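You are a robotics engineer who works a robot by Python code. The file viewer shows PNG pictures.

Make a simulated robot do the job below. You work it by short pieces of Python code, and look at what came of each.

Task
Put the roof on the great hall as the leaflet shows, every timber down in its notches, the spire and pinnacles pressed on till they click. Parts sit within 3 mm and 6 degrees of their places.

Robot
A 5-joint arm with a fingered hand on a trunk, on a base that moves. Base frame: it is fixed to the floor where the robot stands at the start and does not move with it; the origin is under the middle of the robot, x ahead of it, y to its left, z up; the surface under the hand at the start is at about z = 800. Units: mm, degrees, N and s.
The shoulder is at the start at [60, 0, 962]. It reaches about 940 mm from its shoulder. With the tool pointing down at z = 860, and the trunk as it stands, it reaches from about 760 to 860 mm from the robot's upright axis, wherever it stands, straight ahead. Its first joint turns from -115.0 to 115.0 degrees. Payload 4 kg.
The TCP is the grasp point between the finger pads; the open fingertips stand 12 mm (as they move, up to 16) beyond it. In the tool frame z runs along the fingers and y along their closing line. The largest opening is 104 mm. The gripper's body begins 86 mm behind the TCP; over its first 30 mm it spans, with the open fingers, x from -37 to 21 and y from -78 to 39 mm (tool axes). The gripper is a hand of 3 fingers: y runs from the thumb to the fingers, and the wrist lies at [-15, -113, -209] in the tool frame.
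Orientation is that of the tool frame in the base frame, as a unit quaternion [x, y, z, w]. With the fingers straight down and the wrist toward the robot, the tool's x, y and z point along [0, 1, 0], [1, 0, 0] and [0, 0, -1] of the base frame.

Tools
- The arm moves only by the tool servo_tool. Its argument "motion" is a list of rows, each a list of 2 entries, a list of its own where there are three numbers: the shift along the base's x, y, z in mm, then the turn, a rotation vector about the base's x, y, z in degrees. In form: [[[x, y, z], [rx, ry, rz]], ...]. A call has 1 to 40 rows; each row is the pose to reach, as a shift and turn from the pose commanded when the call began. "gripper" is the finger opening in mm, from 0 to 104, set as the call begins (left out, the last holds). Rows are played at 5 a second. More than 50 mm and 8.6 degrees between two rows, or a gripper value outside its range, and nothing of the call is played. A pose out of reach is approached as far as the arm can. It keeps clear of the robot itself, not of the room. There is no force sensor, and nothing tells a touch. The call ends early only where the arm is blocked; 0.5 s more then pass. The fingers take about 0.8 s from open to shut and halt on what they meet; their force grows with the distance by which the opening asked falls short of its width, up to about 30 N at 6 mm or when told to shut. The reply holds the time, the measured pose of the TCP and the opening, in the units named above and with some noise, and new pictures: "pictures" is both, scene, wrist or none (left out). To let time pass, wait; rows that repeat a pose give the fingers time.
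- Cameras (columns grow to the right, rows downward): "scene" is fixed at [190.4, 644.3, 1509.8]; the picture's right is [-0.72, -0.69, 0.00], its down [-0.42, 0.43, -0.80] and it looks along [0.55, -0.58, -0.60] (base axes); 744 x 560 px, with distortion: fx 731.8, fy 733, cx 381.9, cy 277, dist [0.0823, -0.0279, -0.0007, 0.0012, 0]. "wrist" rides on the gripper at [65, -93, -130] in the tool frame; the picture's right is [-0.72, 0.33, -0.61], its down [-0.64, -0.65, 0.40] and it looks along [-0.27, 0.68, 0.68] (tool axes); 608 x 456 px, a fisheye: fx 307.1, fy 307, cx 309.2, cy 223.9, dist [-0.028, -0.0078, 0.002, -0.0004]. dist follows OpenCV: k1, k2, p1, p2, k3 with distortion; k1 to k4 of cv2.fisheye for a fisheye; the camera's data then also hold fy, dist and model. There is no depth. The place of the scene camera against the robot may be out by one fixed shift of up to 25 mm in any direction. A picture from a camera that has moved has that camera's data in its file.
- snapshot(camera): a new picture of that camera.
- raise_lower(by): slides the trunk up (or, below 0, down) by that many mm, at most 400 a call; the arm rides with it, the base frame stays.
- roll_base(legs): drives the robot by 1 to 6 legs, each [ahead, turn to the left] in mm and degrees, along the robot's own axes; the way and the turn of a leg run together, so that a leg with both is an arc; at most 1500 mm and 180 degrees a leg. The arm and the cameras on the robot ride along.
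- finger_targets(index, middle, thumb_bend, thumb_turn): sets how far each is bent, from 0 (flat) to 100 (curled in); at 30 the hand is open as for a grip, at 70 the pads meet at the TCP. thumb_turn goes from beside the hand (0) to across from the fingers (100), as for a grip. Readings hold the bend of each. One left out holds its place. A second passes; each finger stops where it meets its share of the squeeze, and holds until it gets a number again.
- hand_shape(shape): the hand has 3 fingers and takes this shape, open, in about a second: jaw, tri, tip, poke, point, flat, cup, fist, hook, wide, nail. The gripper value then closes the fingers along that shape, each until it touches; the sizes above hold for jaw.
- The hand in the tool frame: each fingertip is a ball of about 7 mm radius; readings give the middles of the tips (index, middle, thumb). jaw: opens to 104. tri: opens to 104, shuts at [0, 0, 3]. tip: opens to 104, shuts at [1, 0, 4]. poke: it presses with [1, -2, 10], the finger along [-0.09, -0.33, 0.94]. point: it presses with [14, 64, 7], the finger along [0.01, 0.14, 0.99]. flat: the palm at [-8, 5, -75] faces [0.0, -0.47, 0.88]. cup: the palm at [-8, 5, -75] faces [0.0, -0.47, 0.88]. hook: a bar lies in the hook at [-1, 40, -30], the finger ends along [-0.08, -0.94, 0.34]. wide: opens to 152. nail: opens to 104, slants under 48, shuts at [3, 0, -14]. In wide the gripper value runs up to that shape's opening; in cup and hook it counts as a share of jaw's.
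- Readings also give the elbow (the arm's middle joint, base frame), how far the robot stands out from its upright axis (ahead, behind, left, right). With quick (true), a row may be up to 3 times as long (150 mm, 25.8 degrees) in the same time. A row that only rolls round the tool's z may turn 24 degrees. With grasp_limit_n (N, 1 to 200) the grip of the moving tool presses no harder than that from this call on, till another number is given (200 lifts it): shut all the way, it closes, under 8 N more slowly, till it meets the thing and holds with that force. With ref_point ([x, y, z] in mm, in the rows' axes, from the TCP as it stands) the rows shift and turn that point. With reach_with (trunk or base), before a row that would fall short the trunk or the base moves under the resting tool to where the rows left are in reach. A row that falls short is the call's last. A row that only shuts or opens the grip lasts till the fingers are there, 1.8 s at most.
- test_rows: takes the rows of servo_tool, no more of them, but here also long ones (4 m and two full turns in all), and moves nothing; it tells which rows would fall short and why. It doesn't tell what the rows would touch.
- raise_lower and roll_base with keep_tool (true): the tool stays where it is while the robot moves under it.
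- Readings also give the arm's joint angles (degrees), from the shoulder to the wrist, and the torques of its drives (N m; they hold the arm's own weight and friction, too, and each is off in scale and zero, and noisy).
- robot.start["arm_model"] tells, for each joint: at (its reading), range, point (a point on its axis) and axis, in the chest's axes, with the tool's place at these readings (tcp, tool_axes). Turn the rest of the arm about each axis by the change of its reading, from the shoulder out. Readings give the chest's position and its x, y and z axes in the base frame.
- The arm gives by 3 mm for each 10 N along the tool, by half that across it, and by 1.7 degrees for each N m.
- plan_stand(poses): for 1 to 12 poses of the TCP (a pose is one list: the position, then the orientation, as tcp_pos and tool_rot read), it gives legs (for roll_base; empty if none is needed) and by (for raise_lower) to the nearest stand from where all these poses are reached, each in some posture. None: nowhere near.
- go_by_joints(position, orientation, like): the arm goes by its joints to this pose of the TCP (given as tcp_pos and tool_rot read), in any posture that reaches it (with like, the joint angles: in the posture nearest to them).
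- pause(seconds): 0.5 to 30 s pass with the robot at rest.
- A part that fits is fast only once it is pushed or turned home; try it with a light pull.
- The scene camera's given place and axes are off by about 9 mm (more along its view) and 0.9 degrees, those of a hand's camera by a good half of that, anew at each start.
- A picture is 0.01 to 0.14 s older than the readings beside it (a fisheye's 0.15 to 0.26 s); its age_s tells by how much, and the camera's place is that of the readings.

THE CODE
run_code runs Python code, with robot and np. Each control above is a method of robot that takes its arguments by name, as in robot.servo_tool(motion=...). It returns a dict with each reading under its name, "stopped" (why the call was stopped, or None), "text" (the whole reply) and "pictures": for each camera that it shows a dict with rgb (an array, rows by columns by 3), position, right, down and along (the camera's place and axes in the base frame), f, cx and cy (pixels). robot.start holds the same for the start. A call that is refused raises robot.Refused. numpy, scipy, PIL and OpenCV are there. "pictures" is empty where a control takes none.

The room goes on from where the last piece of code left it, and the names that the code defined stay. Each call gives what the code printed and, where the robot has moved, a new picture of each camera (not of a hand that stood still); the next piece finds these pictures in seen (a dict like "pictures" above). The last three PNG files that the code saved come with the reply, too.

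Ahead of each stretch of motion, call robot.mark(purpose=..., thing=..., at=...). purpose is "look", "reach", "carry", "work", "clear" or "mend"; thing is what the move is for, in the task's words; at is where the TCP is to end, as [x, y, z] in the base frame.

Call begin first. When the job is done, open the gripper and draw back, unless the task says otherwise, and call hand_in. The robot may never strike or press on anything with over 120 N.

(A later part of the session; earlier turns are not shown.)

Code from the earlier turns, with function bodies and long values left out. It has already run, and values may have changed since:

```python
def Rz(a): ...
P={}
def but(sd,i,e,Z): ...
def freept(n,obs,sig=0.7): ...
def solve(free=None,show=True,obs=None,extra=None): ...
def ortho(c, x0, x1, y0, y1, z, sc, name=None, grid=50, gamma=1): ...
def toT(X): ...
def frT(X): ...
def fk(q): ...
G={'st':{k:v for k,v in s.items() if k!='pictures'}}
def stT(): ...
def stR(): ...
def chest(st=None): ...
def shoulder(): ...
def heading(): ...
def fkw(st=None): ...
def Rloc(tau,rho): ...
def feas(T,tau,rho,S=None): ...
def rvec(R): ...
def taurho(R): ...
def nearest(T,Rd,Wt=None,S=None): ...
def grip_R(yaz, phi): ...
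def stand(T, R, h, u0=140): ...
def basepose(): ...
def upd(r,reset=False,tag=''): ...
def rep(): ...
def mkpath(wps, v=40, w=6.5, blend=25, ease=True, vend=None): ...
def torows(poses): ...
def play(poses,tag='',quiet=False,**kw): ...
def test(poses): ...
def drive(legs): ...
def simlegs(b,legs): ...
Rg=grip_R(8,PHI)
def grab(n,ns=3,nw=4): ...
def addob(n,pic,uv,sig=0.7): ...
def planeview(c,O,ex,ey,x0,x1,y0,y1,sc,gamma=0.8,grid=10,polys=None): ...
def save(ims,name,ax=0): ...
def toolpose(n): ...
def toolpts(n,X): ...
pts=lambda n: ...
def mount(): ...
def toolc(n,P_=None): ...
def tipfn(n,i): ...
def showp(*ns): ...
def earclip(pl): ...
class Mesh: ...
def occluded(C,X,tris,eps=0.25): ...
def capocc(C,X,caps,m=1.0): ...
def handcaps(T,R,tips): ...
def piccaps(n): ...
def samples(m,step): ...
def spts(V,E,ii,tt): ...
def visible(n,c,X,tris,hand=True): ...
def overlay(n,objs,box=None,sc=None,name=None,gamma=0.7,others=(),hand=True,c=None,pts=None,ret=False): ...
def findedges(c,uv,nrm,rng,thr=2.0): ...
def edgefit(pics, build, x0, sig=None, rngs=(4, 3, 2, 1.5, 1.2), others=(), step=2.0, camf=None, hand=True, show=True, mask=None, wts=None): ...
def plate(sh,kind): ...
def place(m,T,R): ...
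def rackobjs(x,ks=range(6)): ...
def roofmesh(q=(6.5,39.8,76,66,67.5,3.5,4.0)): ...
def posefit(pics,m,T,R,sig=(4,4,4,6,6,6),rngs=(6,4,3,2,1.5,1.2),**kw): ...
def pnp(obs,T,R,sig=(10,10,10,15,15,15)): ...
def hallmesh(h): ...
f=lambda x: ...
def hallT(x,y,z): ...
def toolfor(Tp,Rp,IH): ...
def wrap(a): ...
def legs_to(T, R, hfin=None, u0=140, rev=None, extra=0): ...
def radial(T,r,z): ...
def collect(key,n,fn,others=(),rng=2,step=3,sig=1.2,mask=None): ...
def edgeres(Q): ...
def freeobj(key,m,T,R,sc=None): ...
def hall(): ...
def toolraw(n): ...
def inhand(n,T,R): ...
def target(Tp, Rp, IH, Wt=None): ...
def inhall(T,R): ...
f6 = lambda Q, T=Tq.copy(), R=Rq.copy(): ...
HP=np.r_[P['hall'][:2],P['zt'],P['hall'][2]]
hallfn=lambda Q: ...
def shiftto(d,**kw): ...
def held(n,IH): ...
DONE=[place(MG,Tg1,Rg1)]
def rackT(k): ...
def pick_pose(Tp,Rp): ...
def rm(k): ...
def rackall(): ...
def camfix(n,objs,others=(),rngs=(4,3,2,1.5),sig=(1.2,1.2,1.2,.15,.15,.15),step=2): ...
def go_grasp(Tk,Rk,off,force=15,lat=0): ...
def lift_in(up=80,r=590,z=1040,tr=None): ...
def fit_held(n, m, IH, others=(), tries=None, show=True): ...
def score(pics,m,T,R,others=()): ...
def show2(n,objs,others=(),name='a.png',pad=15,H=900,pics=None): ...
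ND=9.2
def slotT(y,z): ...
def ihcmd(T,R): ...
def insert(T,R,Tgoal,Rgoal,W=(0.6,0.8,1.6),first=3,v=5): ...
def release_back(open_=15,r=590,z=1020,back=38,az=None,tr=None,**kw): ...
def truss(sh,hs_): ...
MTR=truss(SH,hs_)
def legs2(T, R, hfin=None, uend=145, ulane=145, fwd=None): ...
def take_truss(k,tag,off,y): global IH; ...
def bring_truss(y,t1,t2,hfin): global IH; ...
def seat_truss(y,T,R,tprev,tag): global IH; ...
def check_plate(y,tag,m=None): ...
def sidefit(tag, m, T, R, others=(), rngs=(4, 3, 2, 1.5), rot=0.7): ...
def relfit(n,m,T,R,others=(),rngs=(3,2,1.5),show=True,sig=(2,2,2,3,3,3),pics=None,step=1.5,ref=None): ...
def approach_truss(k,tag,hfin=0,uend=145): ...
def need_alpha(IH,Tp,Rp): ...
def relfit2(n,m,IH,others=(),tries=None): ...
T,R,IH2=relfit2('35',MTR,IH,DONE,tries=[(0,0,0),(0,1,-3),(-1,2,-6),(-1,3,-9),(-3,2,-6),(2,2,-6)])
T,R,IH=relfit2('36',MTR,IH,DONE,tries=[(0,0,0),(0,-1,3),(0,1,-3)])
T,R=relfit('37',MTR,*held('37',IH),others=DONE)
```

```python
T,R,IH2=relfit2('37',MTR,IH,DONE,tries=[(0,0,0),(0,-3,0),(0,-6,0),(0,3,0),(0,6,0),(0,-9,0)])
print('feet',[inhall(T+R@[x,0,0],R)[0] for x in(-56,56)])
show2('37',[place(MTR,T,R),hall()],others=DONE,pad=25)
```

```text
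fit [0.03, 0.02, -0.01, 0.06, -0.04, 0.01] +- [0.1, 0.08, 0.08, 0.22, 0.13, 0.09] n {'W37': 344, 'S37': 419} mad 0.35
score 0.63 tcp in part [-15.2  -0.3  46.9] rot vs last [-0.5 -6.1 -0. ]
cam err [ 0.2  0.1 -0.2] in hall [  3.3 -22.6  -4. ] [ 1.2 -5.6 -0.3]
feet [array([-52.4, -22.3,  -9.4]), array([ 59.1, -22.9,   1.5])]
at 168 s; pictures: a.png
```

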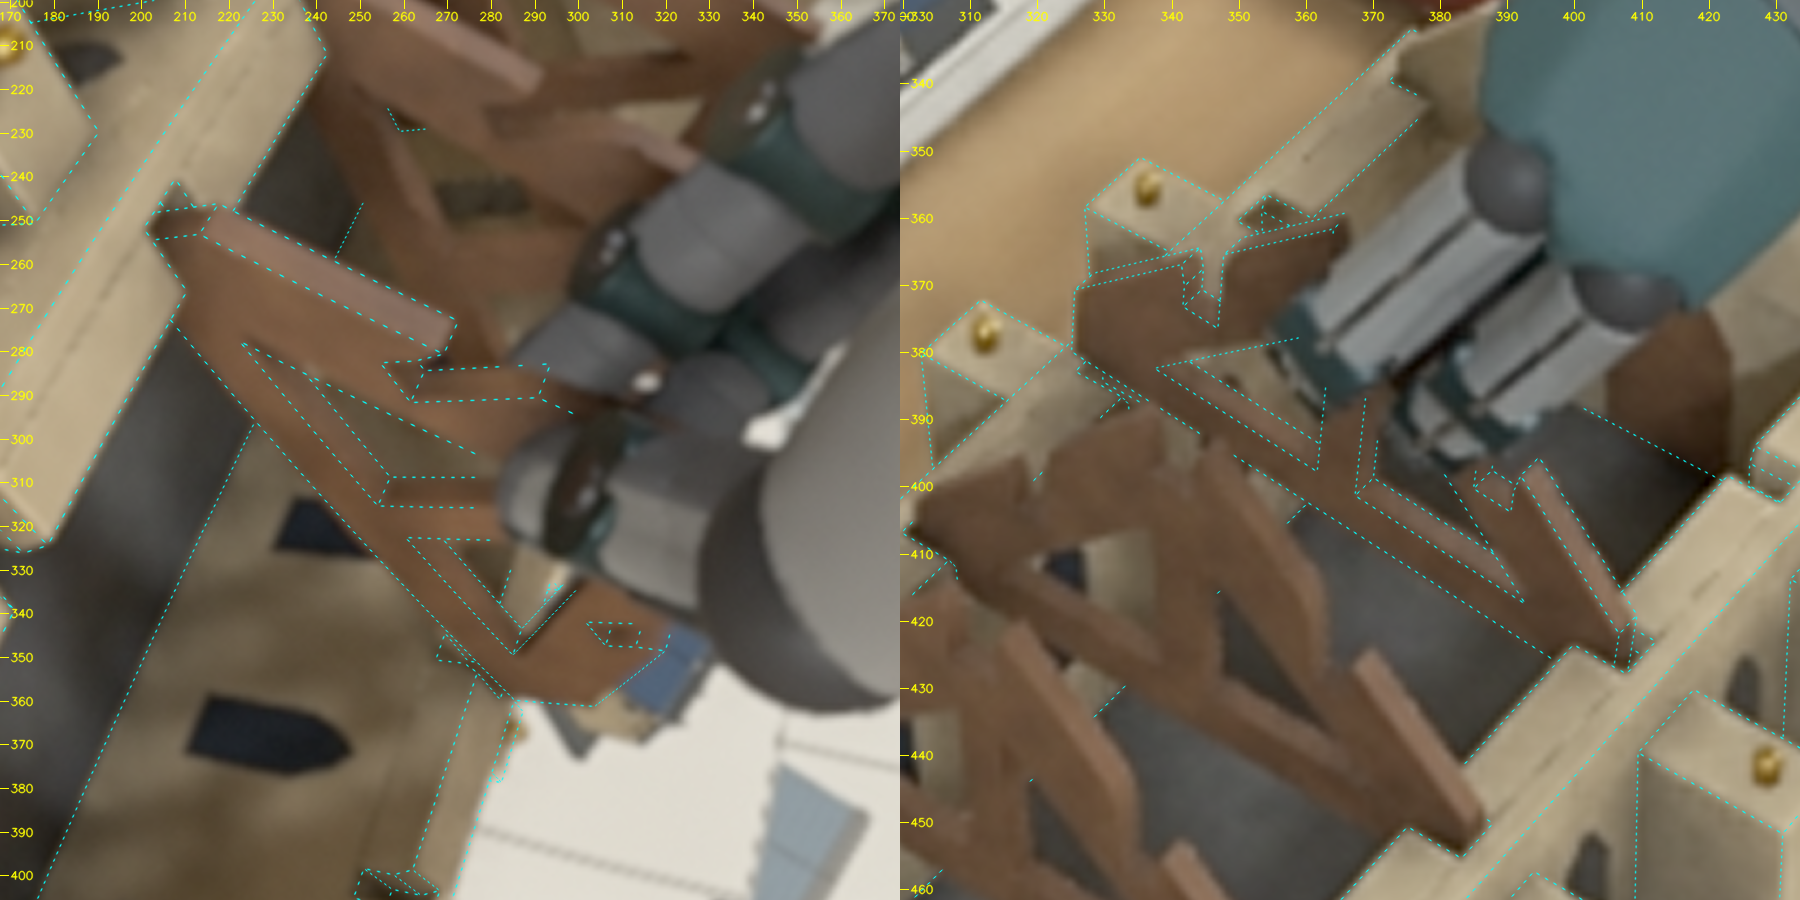

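```python
IH=IH2; robot.mark(purpose='mend',thing='truss',at=(G['T']+Rz(HP[3])@[-3.5,0,2.3]).tolist())
Rh=Rz(HP[3])
play(mkpath([shiftto(Rh@[-0.5,0,2.8]),shiftto(Rh@[-3.4,0.1,2.5])],v=2.5,blend=1,ease=False)); grab('38',ns=2,nw=3)
T,R,IH=relfit2('38',MTR,IH,DONE,tries=[(0,0,0),(0,-2,0),(0,2,0)])
print('feet',[inhall(T+R@[x,0,0],R)[0] for x in(-56,56)])
show2('38',[place(MTR,T,R),hall()],others=DONE,pad=25)
```

```text
t=168.7 stop=None T=[570.1 251.6 925.6] Tt=[599.6 169.8 925.6] dT=[0.3 0.3 0.2] dR=[ 0.4 -0.2 -0.2] fk-dT=[-0.5  0.5  0.5] fk-dR=[0.  0.2 0.1] gap=1.3 base=[ 140.5 -550.2   48.3]
  q=[-10.7, 53.2, 0.0, 61.9, 0.0, 12.6, -40.2] tq=[-0.48, -24.5, -0.37, -8.82, 0.02, -0.29, 0.18] tips=[[5.8, 5.8, 3.5], [-11.3, 7.3, 2.9], [0.0, -7.8, 2.2]]
fit [0.03, 0.0, -0.0, -0.02, -0.02, 0.02] +- [0.1, 0.09, 0.08, 0.23, 0.12, 0.08] n {'W38': 328, 'S38': 405} mad 0.33
score 0.61 tcp in part [-14.9   0.1  47. ] rot vs last [-0.5  0.2  0. ]
cam err [1.3 0.8 0.3] in hall [  2.5 -22.8  -4. ] [ 1.7 -5.5  0. ]
feet [array([-53.2, -22.8,  -9.4]), array([ 58.3, -22.9,   1.4])]
at 169 s; pictures: scene, wrist, a.png
```

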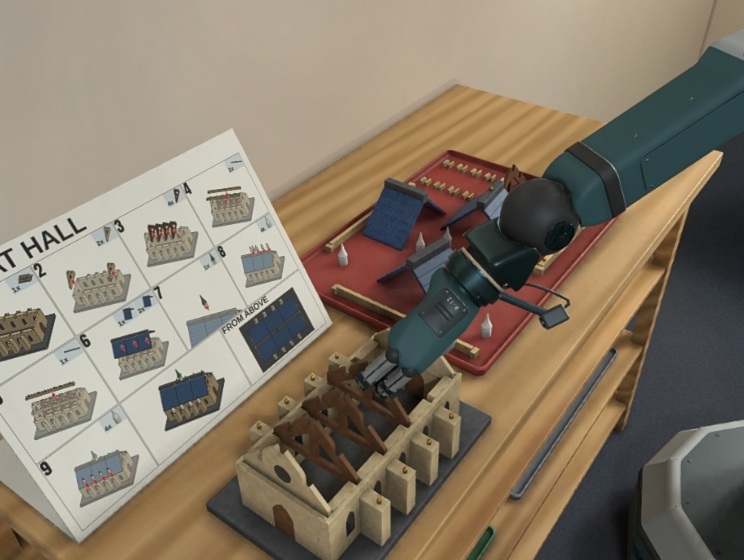

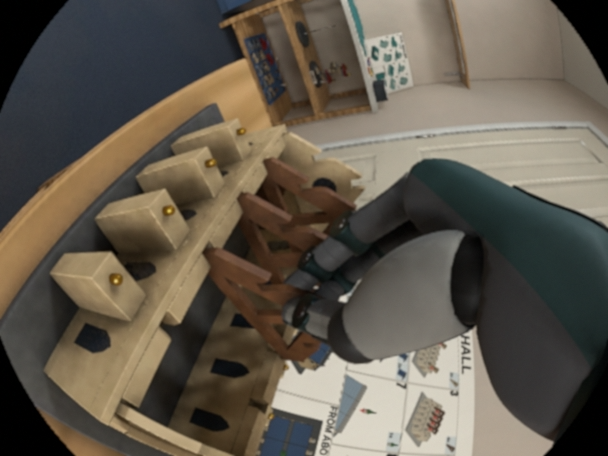

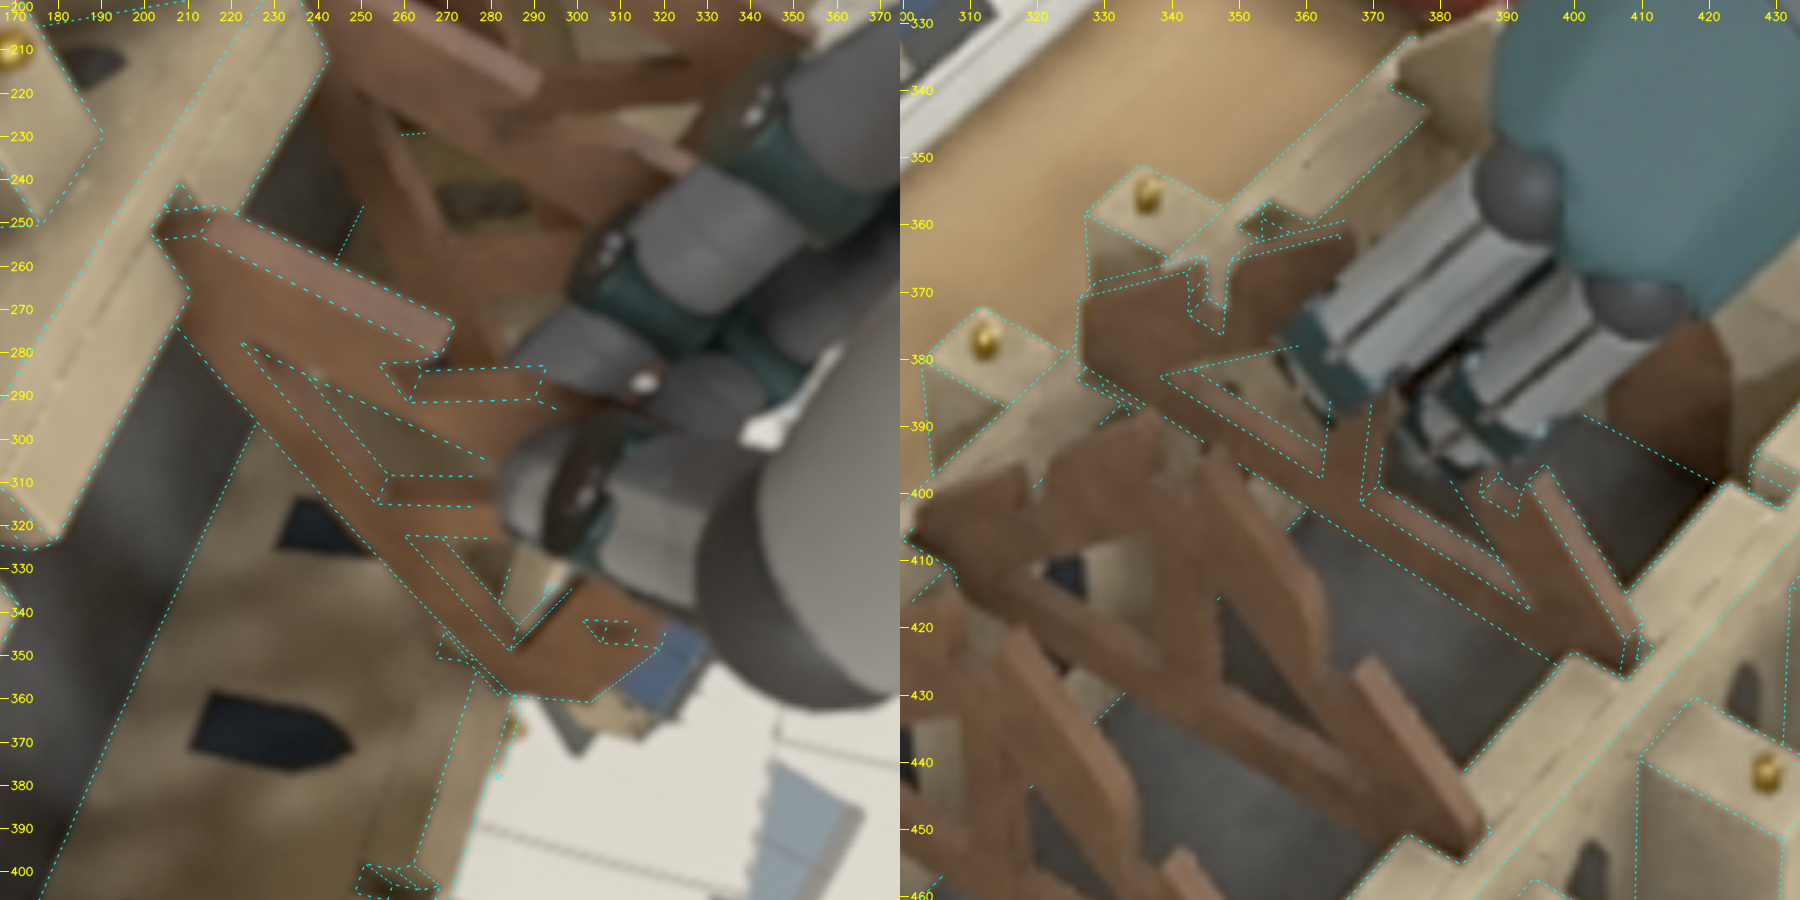

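```python
play(mkpath([shiftto(Rh@[-0.6,0.1,1.5]),shiftto(Rh@[-2.8,0.3,1.3])],v=2.5,blend=1,ease=False)); grab('39',ns=2,nw=3)
T,R,IH=relfit2('39',MTR,IH,DONE,tries=[(0,0,0),(0,-2,0),(0,2,0)])
print('feet',[inhall(T+R@[x,0,0],R)[0] for x in(-56,56)])
show2('39',[place(MTR,T,R),hall()],others=DONE,pad=25)
```

```text
t=169.4 stop=None T=[568.9 251.2 926.5] Tt=[598.3 169.6 926.5] dT=[ 1.9  0.  -0.2] dR=[ 0.4 -0.1 -0.1] fk-dT=[-0.8  0.9 -0.1] fk-dR=[-0.   0.1  0. ] gap=1.2 base=[ 140.7 -550.1   48.3]
  q=[-10.8, 53.0, 0.0, 62.2, 0.0, 12.5, -40.2] tq=[-2.7, -24.31, -0.32, -8.81, 0.03, -0.19, 0.23] tips=[[5.8, 5.8, 3.5], [-11.3, 7.3, 2.9], [-0.2, -7.3, 1.5]]
fit [-0.01, -0.0, -0.01, 0.03, 0.06, 0.03] +- [0.1, 0.09, 0.08, 0.23, 0.13, 0.09] n {'W39': 345, 'S39': 410} mad 0.35
score 0.61 tcp in part [-15.6  -0.2  47.1] rot vs last [ 0.7  0.1 -0.3]
cam err [ 0.9 -0.1  0.1] in hall [ -0.  -22.8  -3.6] [ 1.  -5.2  0.1]
feet [array([-55.8, -22.9,  -8.7]), array([ 55.7, -22.7,   1.5])]
at 169 s; pictures: scene, wrist, a.png
```

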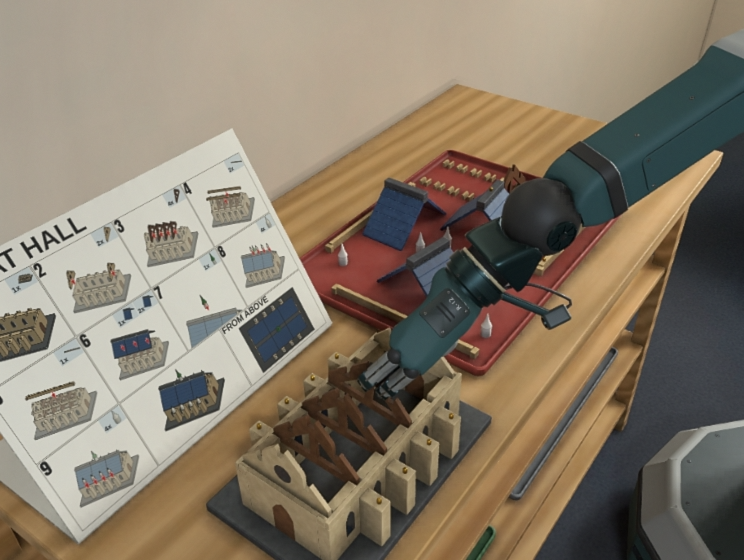

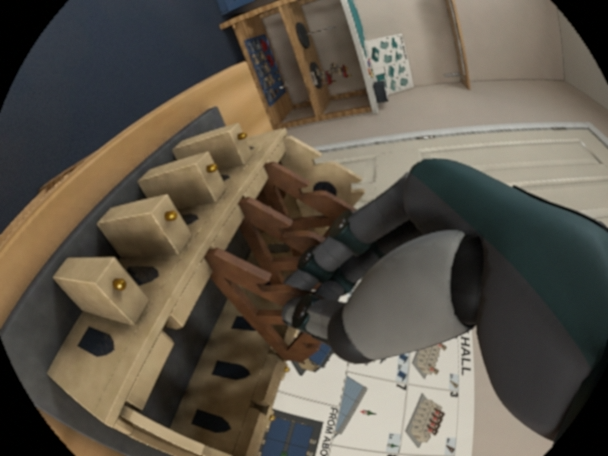

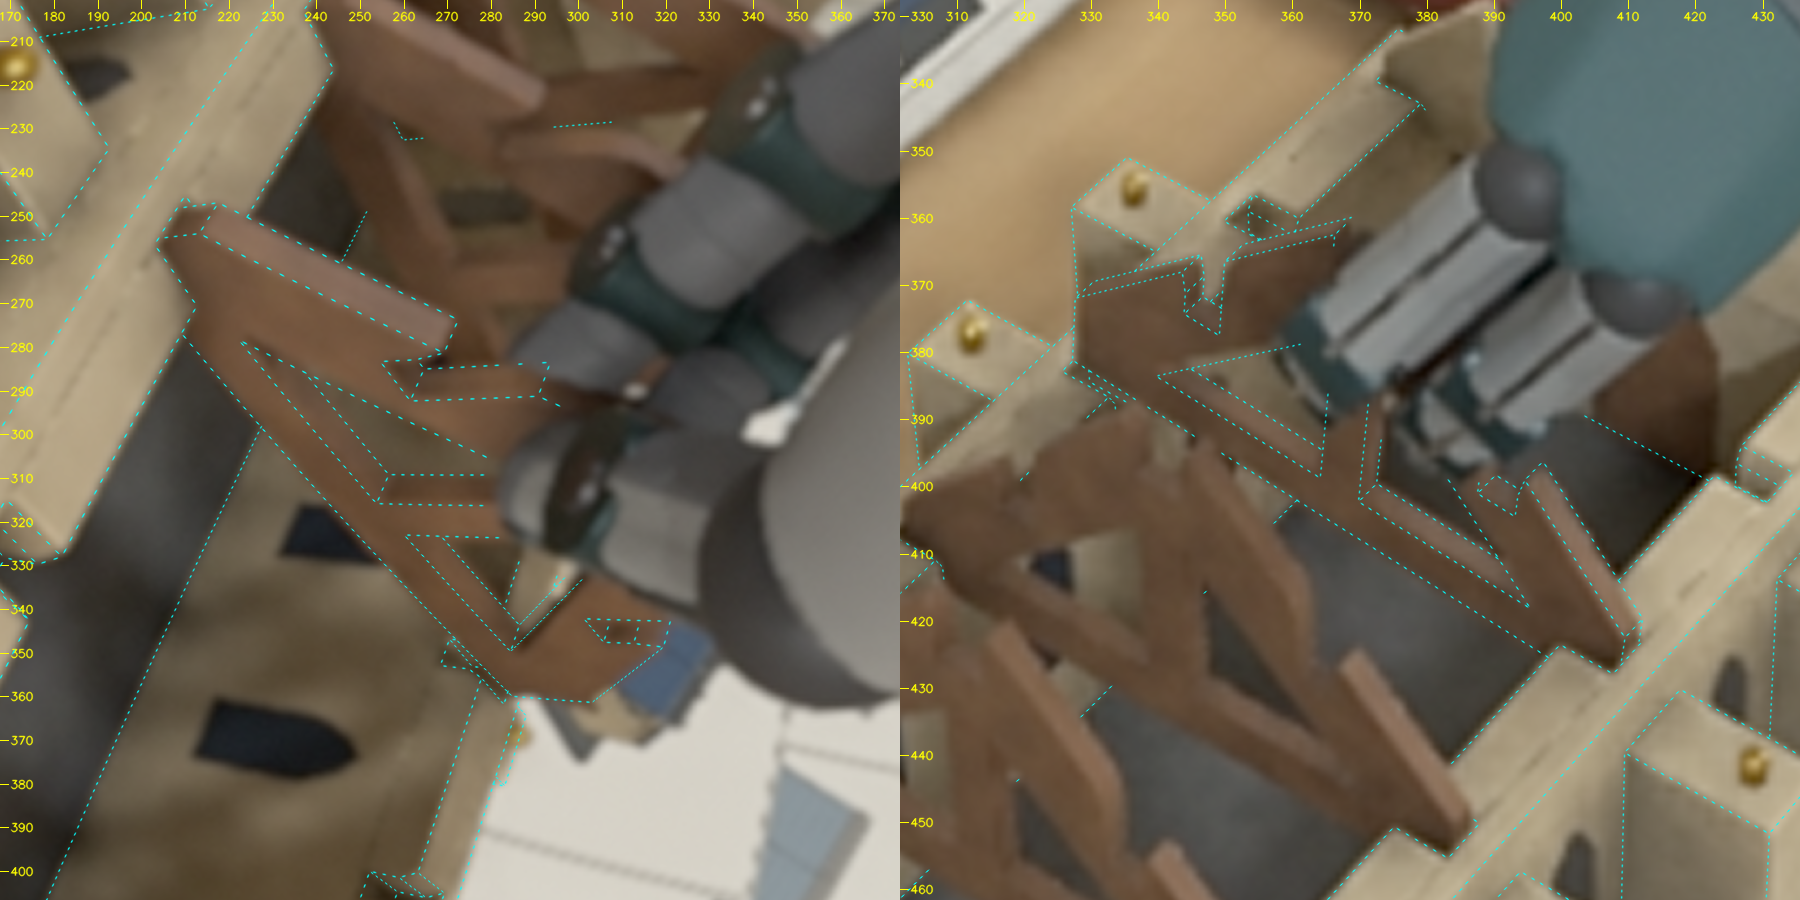

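```python
play([(G['T'],G['R'])]*3,gripper=15); grab('40',ns=2,nw=3)
T,R=relfit('40',MTR,hallT(0,-22.5,-9),Rz(HP[3]),others=DONE,rngs=(5,3,2,1.5))
print('feet',[inhall(T+R@[x,0,0],R)[0] for x in(-56,56)])
show2('40',[place(MTR,T,R),hall()],others=DONE,pad=25)
```

```text
t=170.8 stop=None T=[566.9 249.5 925.9] Tt=[596.1 168.2 925.9] dT=[-0.1 -1.7 -0.8] dR=[ 0.4 -0.  -0. ] fk-dT=[-0.9  2.8 -0.1] fk-dR=[-0.2  0.1 -0. ] gap=17.1 base=[ 140.5 -550.    48.4]
  q=[-10.9, 53.0, 0.0, 62.2, 0.0, 12.7, -40.1] tq=[0.52, -26.37, -0.32, -10.94, 0.0, -0.93, 0.03] tips=[[6.4, 14.8, 4.2], [-11.1, 14.9, 2.6], [-0.5, -14.9, 3.1]]
fit [-0.05, -1.0, -0.37, 0.27, -0.44, 0.46] +- [0.11, 0.09, 0.09, 0.21, 0.14, 0.1] n {'W40': 320, 'S40': 384} mad 0.41
hall score 0.75 cam err [-0.09, 1.55, 0.11, 0.06, -0.08, -0.16] part score 0.59 in hall [  0.4 -22.2  -9. ] [ 0.3 -0.6  0.3]
feet [array([-55.6, -22.5,  -9.5]), array([ 56.4, -22. ,  -8.4])]
at 171 s; pictures: scene, wrist, a.png
```

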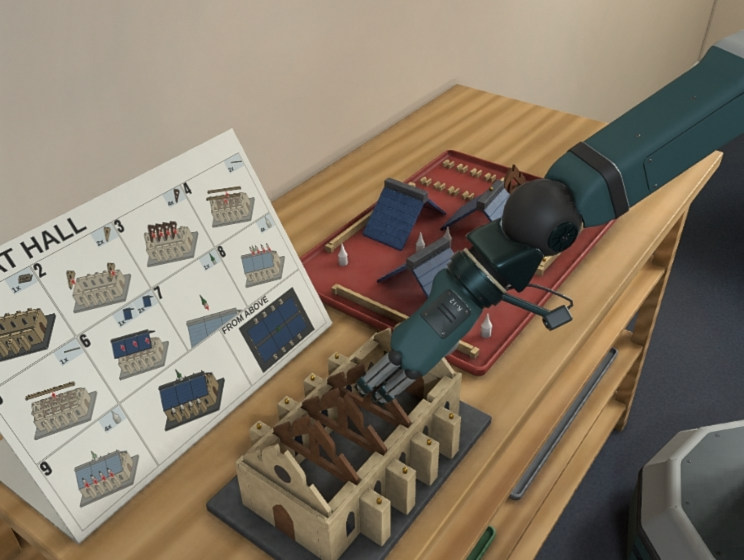

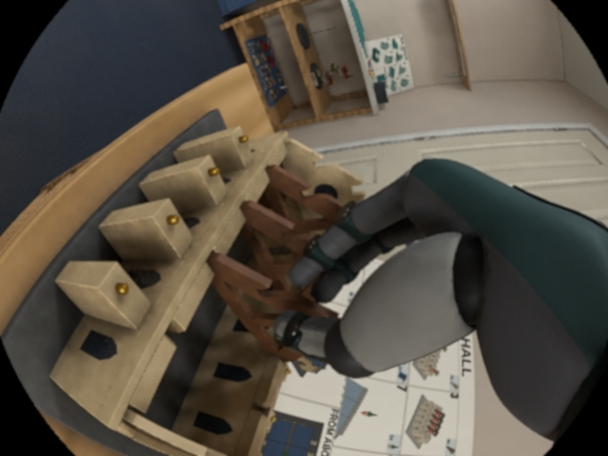

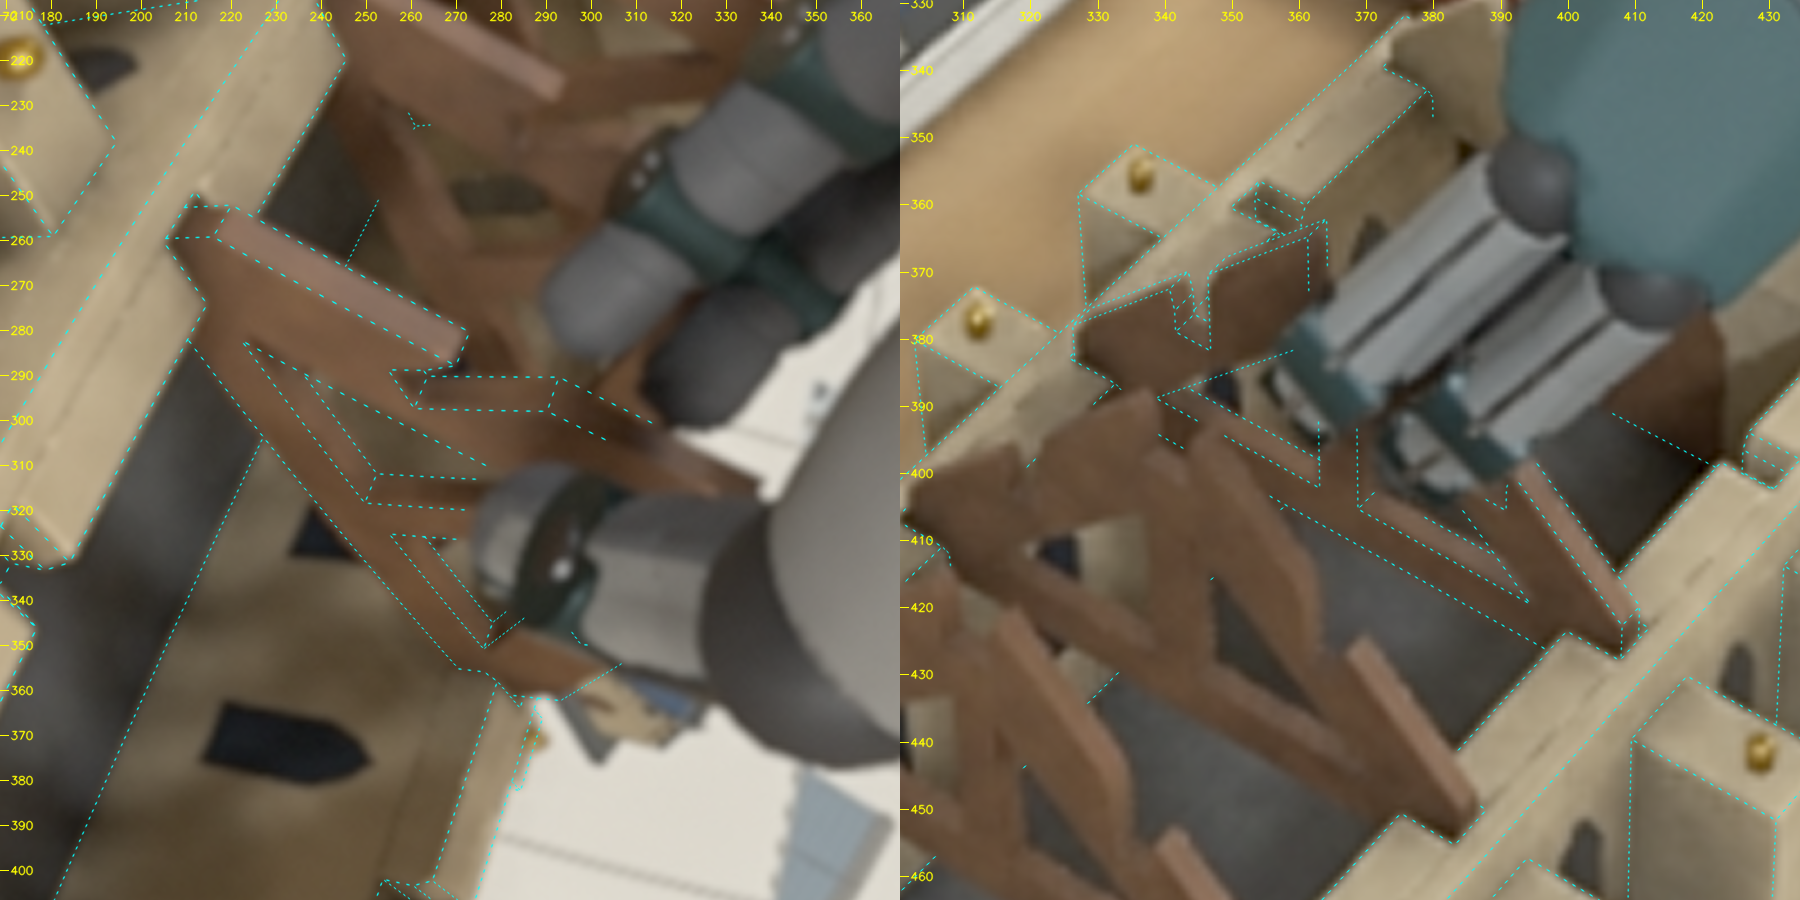

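```python
def back_off(r=590,z=1020,back=38,az=None,tr=None,**kw):
    t,ro,_=taurho(G['R']); zt=G['R'][:,2]; T0_=G['T'].copy(); S=shoulder(); Te=radial(T0_,r,z)
    if az is not None: a=np.radians(heading()+az); Te=np.r_[S[:2]+r*np.array([np.cos(a),np.sin(a)]),z]
    tg,rg=tr or taurho(Rg)[:2]
    ps=mkpath([(T0_-zt*back,t,ro),(radial(T0_-zt*back,np.linalg.norm((T0_-S)[:2])-70,T0_[2]+back+35),t,ro),(Te,tg,rg)],v=42,blend=24)
    robot.mark(purpose='clear',thing=G.get('thing','part'),at=Te.tolist())
    return play(ps,**kw)
back_off(az=-60); grab('41',ns=2,nw=2); check_plate(-22.5,'41')
off=approach_truss(0,'42',hfin=50)
```

```text
t=175.8 stop=None T=[ 838.6 -510.6 1017.9] Tt=[ 759.4 -622.3 1017.9] dT=[ 0.8  2.1 -2.1] dR=[-0.  -0.   0.2] fk-dT=[-1.4  0.3  1.4] fk-dR=[0.  0.  0.1] gap=17.0 base=[ 140.6 -550.2   48.3]
  q=[58.4, 14.5, 0.0, 107.1, 0.0, 11.9, -44.4] tq=[1.04, -16.44, -0.32, -9.92, 0.0, -0.93, -0.04] tips=[[6.4, 14.8, 4.2], [-11.1, 14.9, 2.6], [-0.5, -14.9, 3.1]]
fit [-0.15, -0.02, 0.19, -0.05, 0.04, -0.25] +- [0.47, 0.39, 0.62, 0.26, 0.34, 0.26] n {'S41': 559} mad 0.31
seated [  0.1 -22.5  -9. ] [-0.   0.  -0.2]
legs [[0.0, 41.1], [494.0, 0.0], [0.0, -39.5]] -> [145.  -56.2  50. ] [546.4 -33.7] [0. 0.]
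t=182.6 stop=None T=[ 769.5    2.2 1020. ] Tt=[ 762.3 -104.9 1020. ] dT=[0. 0. 0.] dR=[ 0.1 -0.1 -0. ] fk-dT=[ 0.  -0.  -0.4] fk-dR=[-0.1  0.1  0. ] gap=17.0 base=[143.5 -53.8  50.3]
  q=[58.5, 14.3, 0.0, 107.2, 0.0, 11.9, -44.2] tq=[0.45, -16.25, -0.29, -10.42, 0.04, -0.76, 0.02] tips=[[6.4, 14.8, 4.2], [-11.1, 14.9, 2.6], [-0.5, -14.9, 3.1]]
orientation error [-0.  0. -0.]
every row is in reach
fingertips at the last pose, as now bent (base frame): [[815.0, -292.0, 847.0], [818.0, -306.0, 857.0], [787.0, -301.0, 851.0]]
t=185.1 stop=None T=[ 797.7 -281.   882.9] Tt=[ 750.8 -389.3  882.9] dT=[-1.2 -0.9 -0.4] dR=[ 0.   0.1 -0.1] fk-dT=[ 0.9  0.6 -0.2] fk-dR=[ 0.1 -0.  -0. ] gap=13.1 base=[143.4 -53.8  50.4]
  q=[83.0, 40.3, 0.0, 90.8, 0.0, 2.5, -44.4] tq=[0.57, -22.31, -0.26, -9.99, 0.05, -0.89, -0.03] tips=[[5.8, 13.3, 4.2], [-10.8, 12.3, 4.1], [-0.2, -13.7, 3.0]]
fit [0.48, 0.47, -0.0, -0.12, -0.28, -0.16] +- [0.05, 0.11, 0.1, 0.23, 0.22, 0.15] n {'W42': 392} mad 0.37
part moved [-0.4 -0.1 -0.4] tool-cmd [-1.4 -1.1  0.3] reading-cmd [-1.3 -0.7 -0.4]
at 185 s; pictures: scene, wrist, a.png
```

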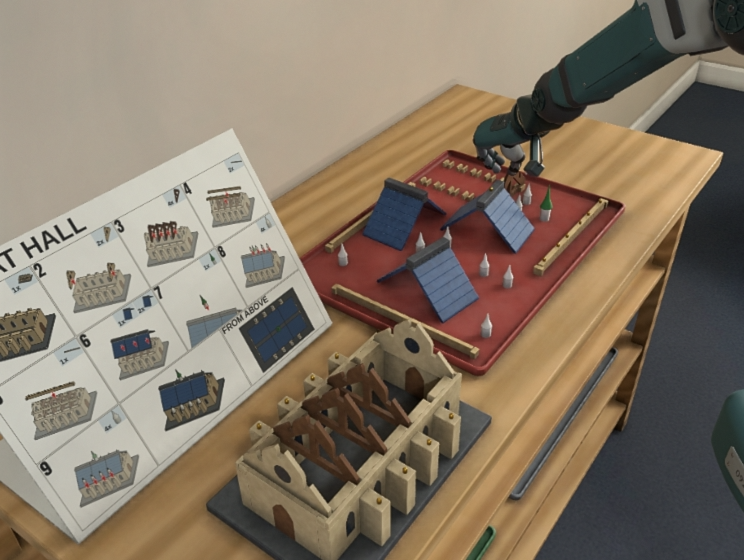

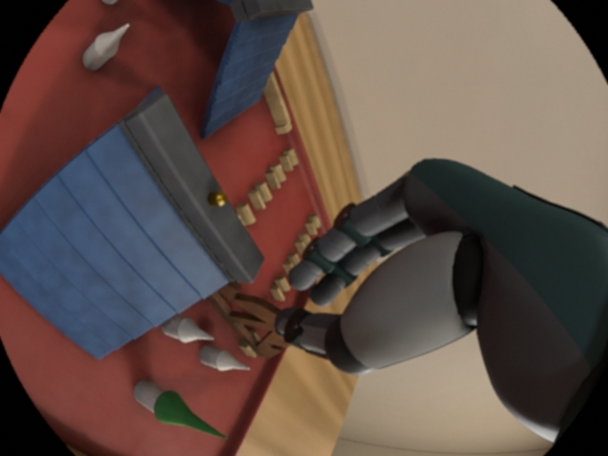

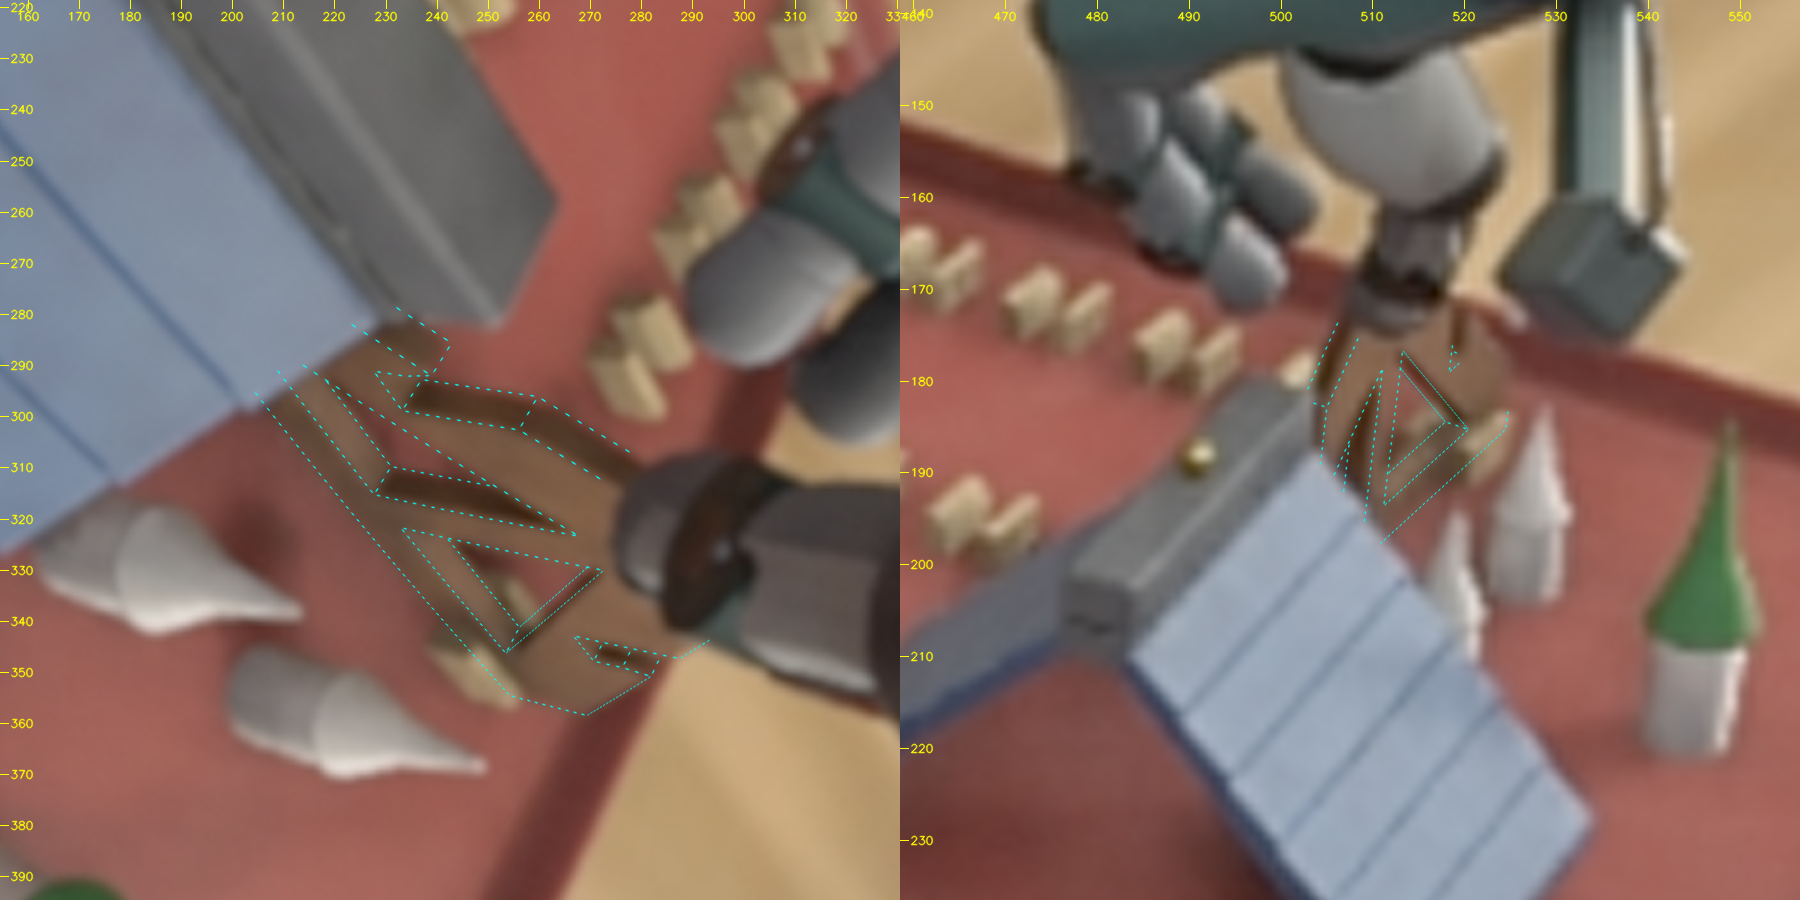

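```python
go_grasp.__defaults__=(200,0)
take_truss(0,'43',off,-67.5)
```

```text
t=187.2 stop=None T=[ 802.2 -296.2  853.8] Tt=[ 753.2 -405.   853.8] dT=[ 0.  -0.2  0.5] dR=[-0.1  0.1  0.2] fk-dT=[ 0.2  0.5 -1.7] fk-dR=[ 0.1  0.1 -0. ] gap=1.6 base=[143.6 -53.9  50.4]
  q=[84.0, 44.8, 0.0, 88.3, 0.0, 0.6, -44.6] tq=[0.63, -23.04, -0.31, -9.58, 0.02, -0.87, 0.03] tips=[[6.2, 5.7, 4.1], [-10.6, 6.1, 3.9], [0.1, -8.7, 3.2]]
t=189.7 stop=None T=[ 707.3 -249.5 1039. ] Tt=[ 665.7 -345.5 1039. ] dT=[-0.6 -1.1 -1. ] dR=[-0.1 -0.1 -0.1] fk-dT=[0.9 0.9 0.3] fk-dR=[ 0.1 -0.  -0. ] gap=0.2 base=[143.5 -53.9  50.4]
  q=[84.0, 12.3, 0.0, 107.8, 0.0, 10.2, -41.8] tq=[0.3, -14.95, -0.26, -10.81, 0.04, -0.86, 0.01] tips=[[6.2, 5.7, 4.1], [-10.6, 6.1, 3.9], [-0.2, -7.6, 2.0]]
fit [0.05, 0.36, -0.13, 0.72, -0.14, 0.38] +- [0.24, 0.31, 0.26, 0.2, 0.21, 0.17] n {'W43': 349, 'S43': 391} mad 0.42
score 0.63 tcp in part [-15.5   1.   46.2] rot vs last [-2.1  4.7  5.8]
90 (array([ 145. , -706.2,   90. ]), np.float64(748.9404163989328), np.float64(60.20928646498568))
60 (array([ 145. , -645.7,   60. ]), np.float64(688.5579912660432), np.float64(60.20928646498568))
30 (array([ 145. , -585.4,   30. ]), np.float64(644.3549881845443), np.float64(60.20928646498568))
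at 190 s; pictures: scene, wrist, a.png
```

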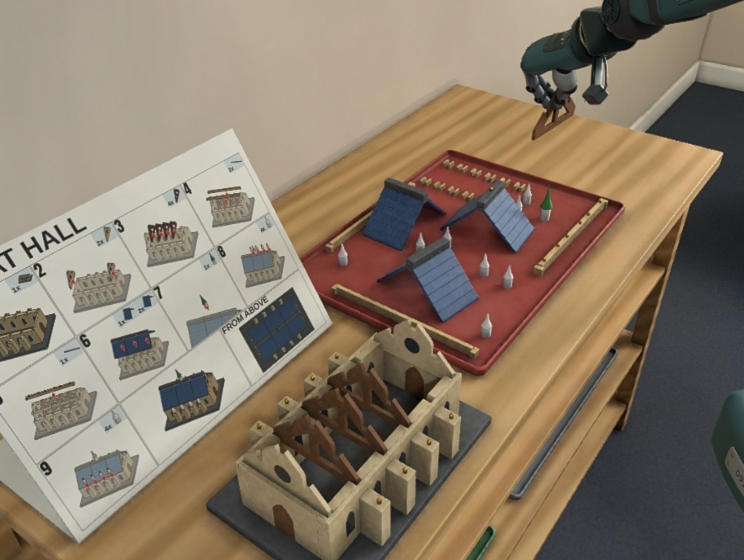

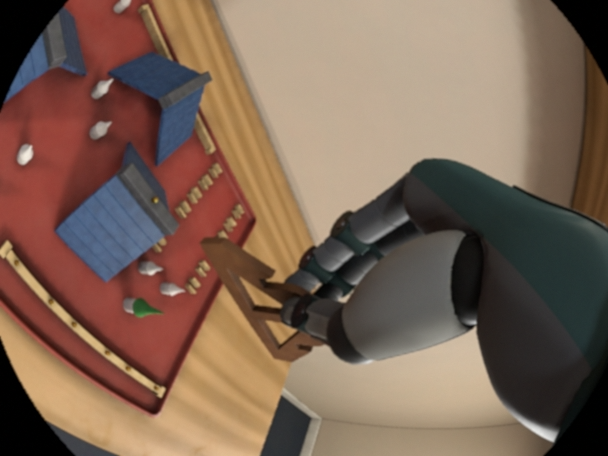

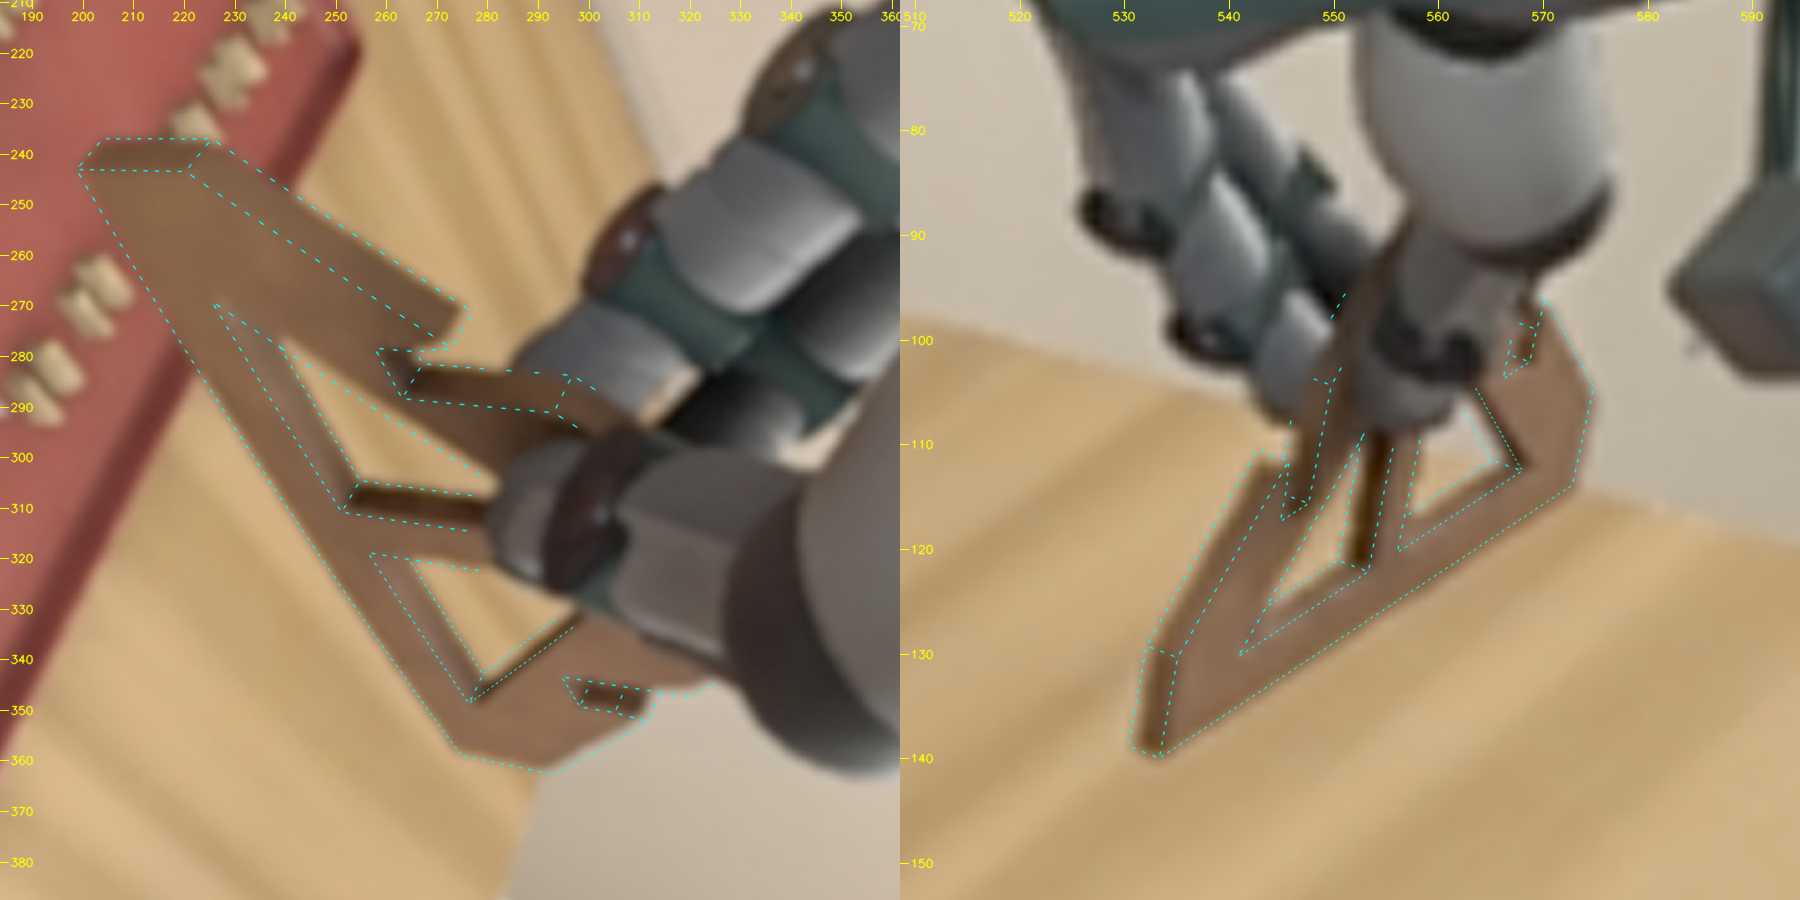

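```python
T,R,IH=fit_held('43',MTR,IH,tries=[(0,0,0),(1,0,-1)])
def bring_truss(y,t1,t2,hfin):
    global IH
    Tp,Rp=toolfor(slotT(y,-ND),Rz(HP[3]),IH)
    drive(legs2(Tp,Rp,hfin=hfin)); grab(t1,ns=2,nw=3)
    T,R,IH=fit_held(t1,MTR,IH,tries=[(0,0,0),(0,0,-3),(0,0,3)])
    Th,t_,r_,e_=target(slotT(y,7),Rz(HP[3]),IH,np.diag((0.6,0.8,1.6))@Rz(HP[3]).T); print(toT(Th),t_,r_,e_)
    ps=mkpath([(Th+[0,0,95],t_,r_),(Th,t_,r_)],v=40,blend=35); r=test(ps)
    if 'every row' not in r['text']: return
    play(ps); grab(t2,ns=2,nw=3)
    T,R,IH=relfit2(t2,MTR,IH,DONE,tries=[(0,0,0),(0,0,-3),(0,0,3)])
    show2(t2,[place(MTR,T,R),hall()],others=DONE,pad=25); return T,R
T,R=bring_truss(-67.5,'44','45',35)
```

```text
fit [0.15, -0.14, -0.16, 0.01, -0.13, -0.05] +- [0.23, 0.3, 0.24, 0.17, 0.2, 0.15] n {'W43': 380, 'S43': 387} mad 0.37
score 0.67 tcp in part [-16.5   0.1  47.6] rot vs last [-0.2  0.2  0.2]
legs [[0.0, 39.8], [-531.7, 0.0], [0.0, -55.2]] -> [ 145.  -585.6   35. ] [641.1  59.9] [ 0. -0.]
t=197.2 stop=None T=[ 712.7 -916.2 1040.4] Tt=[  578.3 -1006.5  1040.4] dT=[0. 0. 0.] dR=[-0.1 -0.   0. ] fk-dT=[-0.4  0.3 -1. ] fk-dR=[ 0.1  0.  -0. ] gap=0.7 base=[ 148.1 -588.7   35.3]
  q=[84.0, 12.4, 0.0, 107.6, 0.0, 10.4, -41.8] tq=[0.86, -15.34, -0.24, -10.58, 0.04, -0.97, -0.02] tips=[[5.3, 6.2, 2.3], [-8.8, 7.1, 3.6], [-1.3, -7.2, 1.5]]
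fit [0.06, 0.06, -0.14, 0.18, -0.22, 0.07] +- [0.18, 0.4, 0.3, 0.21, 0.21, 0.15] n {'W44': 364, 'S44': 88} mad 0.4
score 0.69 tcp in part [-17.4  -0.3  46.8] rot vs last [ 1.5  1.3 -4.5]
[602.2 123.8 938.4] 51.55324012536715 -40.05133740794698 [1.6 1.6 0.5]
would fall short: row 9, 10, 11, 12, 13, 14, 15, 16, 17, 18, 19, 20, 21, 22, 23 (row 9: joint 2 at its end (1 is at the shoulder); short by 11.0 mm and 1.0 degrees; another posture of the arm reaches the last pose; with reach_with the robot looks for a place from which the rows are in reach)
fingertips at the last pose, as now bent (base frame): [[573.0, 213.0, 933.0], [587.0, 215.0, 939.0], [581.0, 201.0, 936.0]]
Traceback (most recent call last):
  File "code67", line 14, in <module>
    T,R=bring_truss(-67.5,'44','45',35)
    ^^^
TypeError: cannot unpack non-iterable NoneType object
at 197 s; pictures: scene, wrist
```

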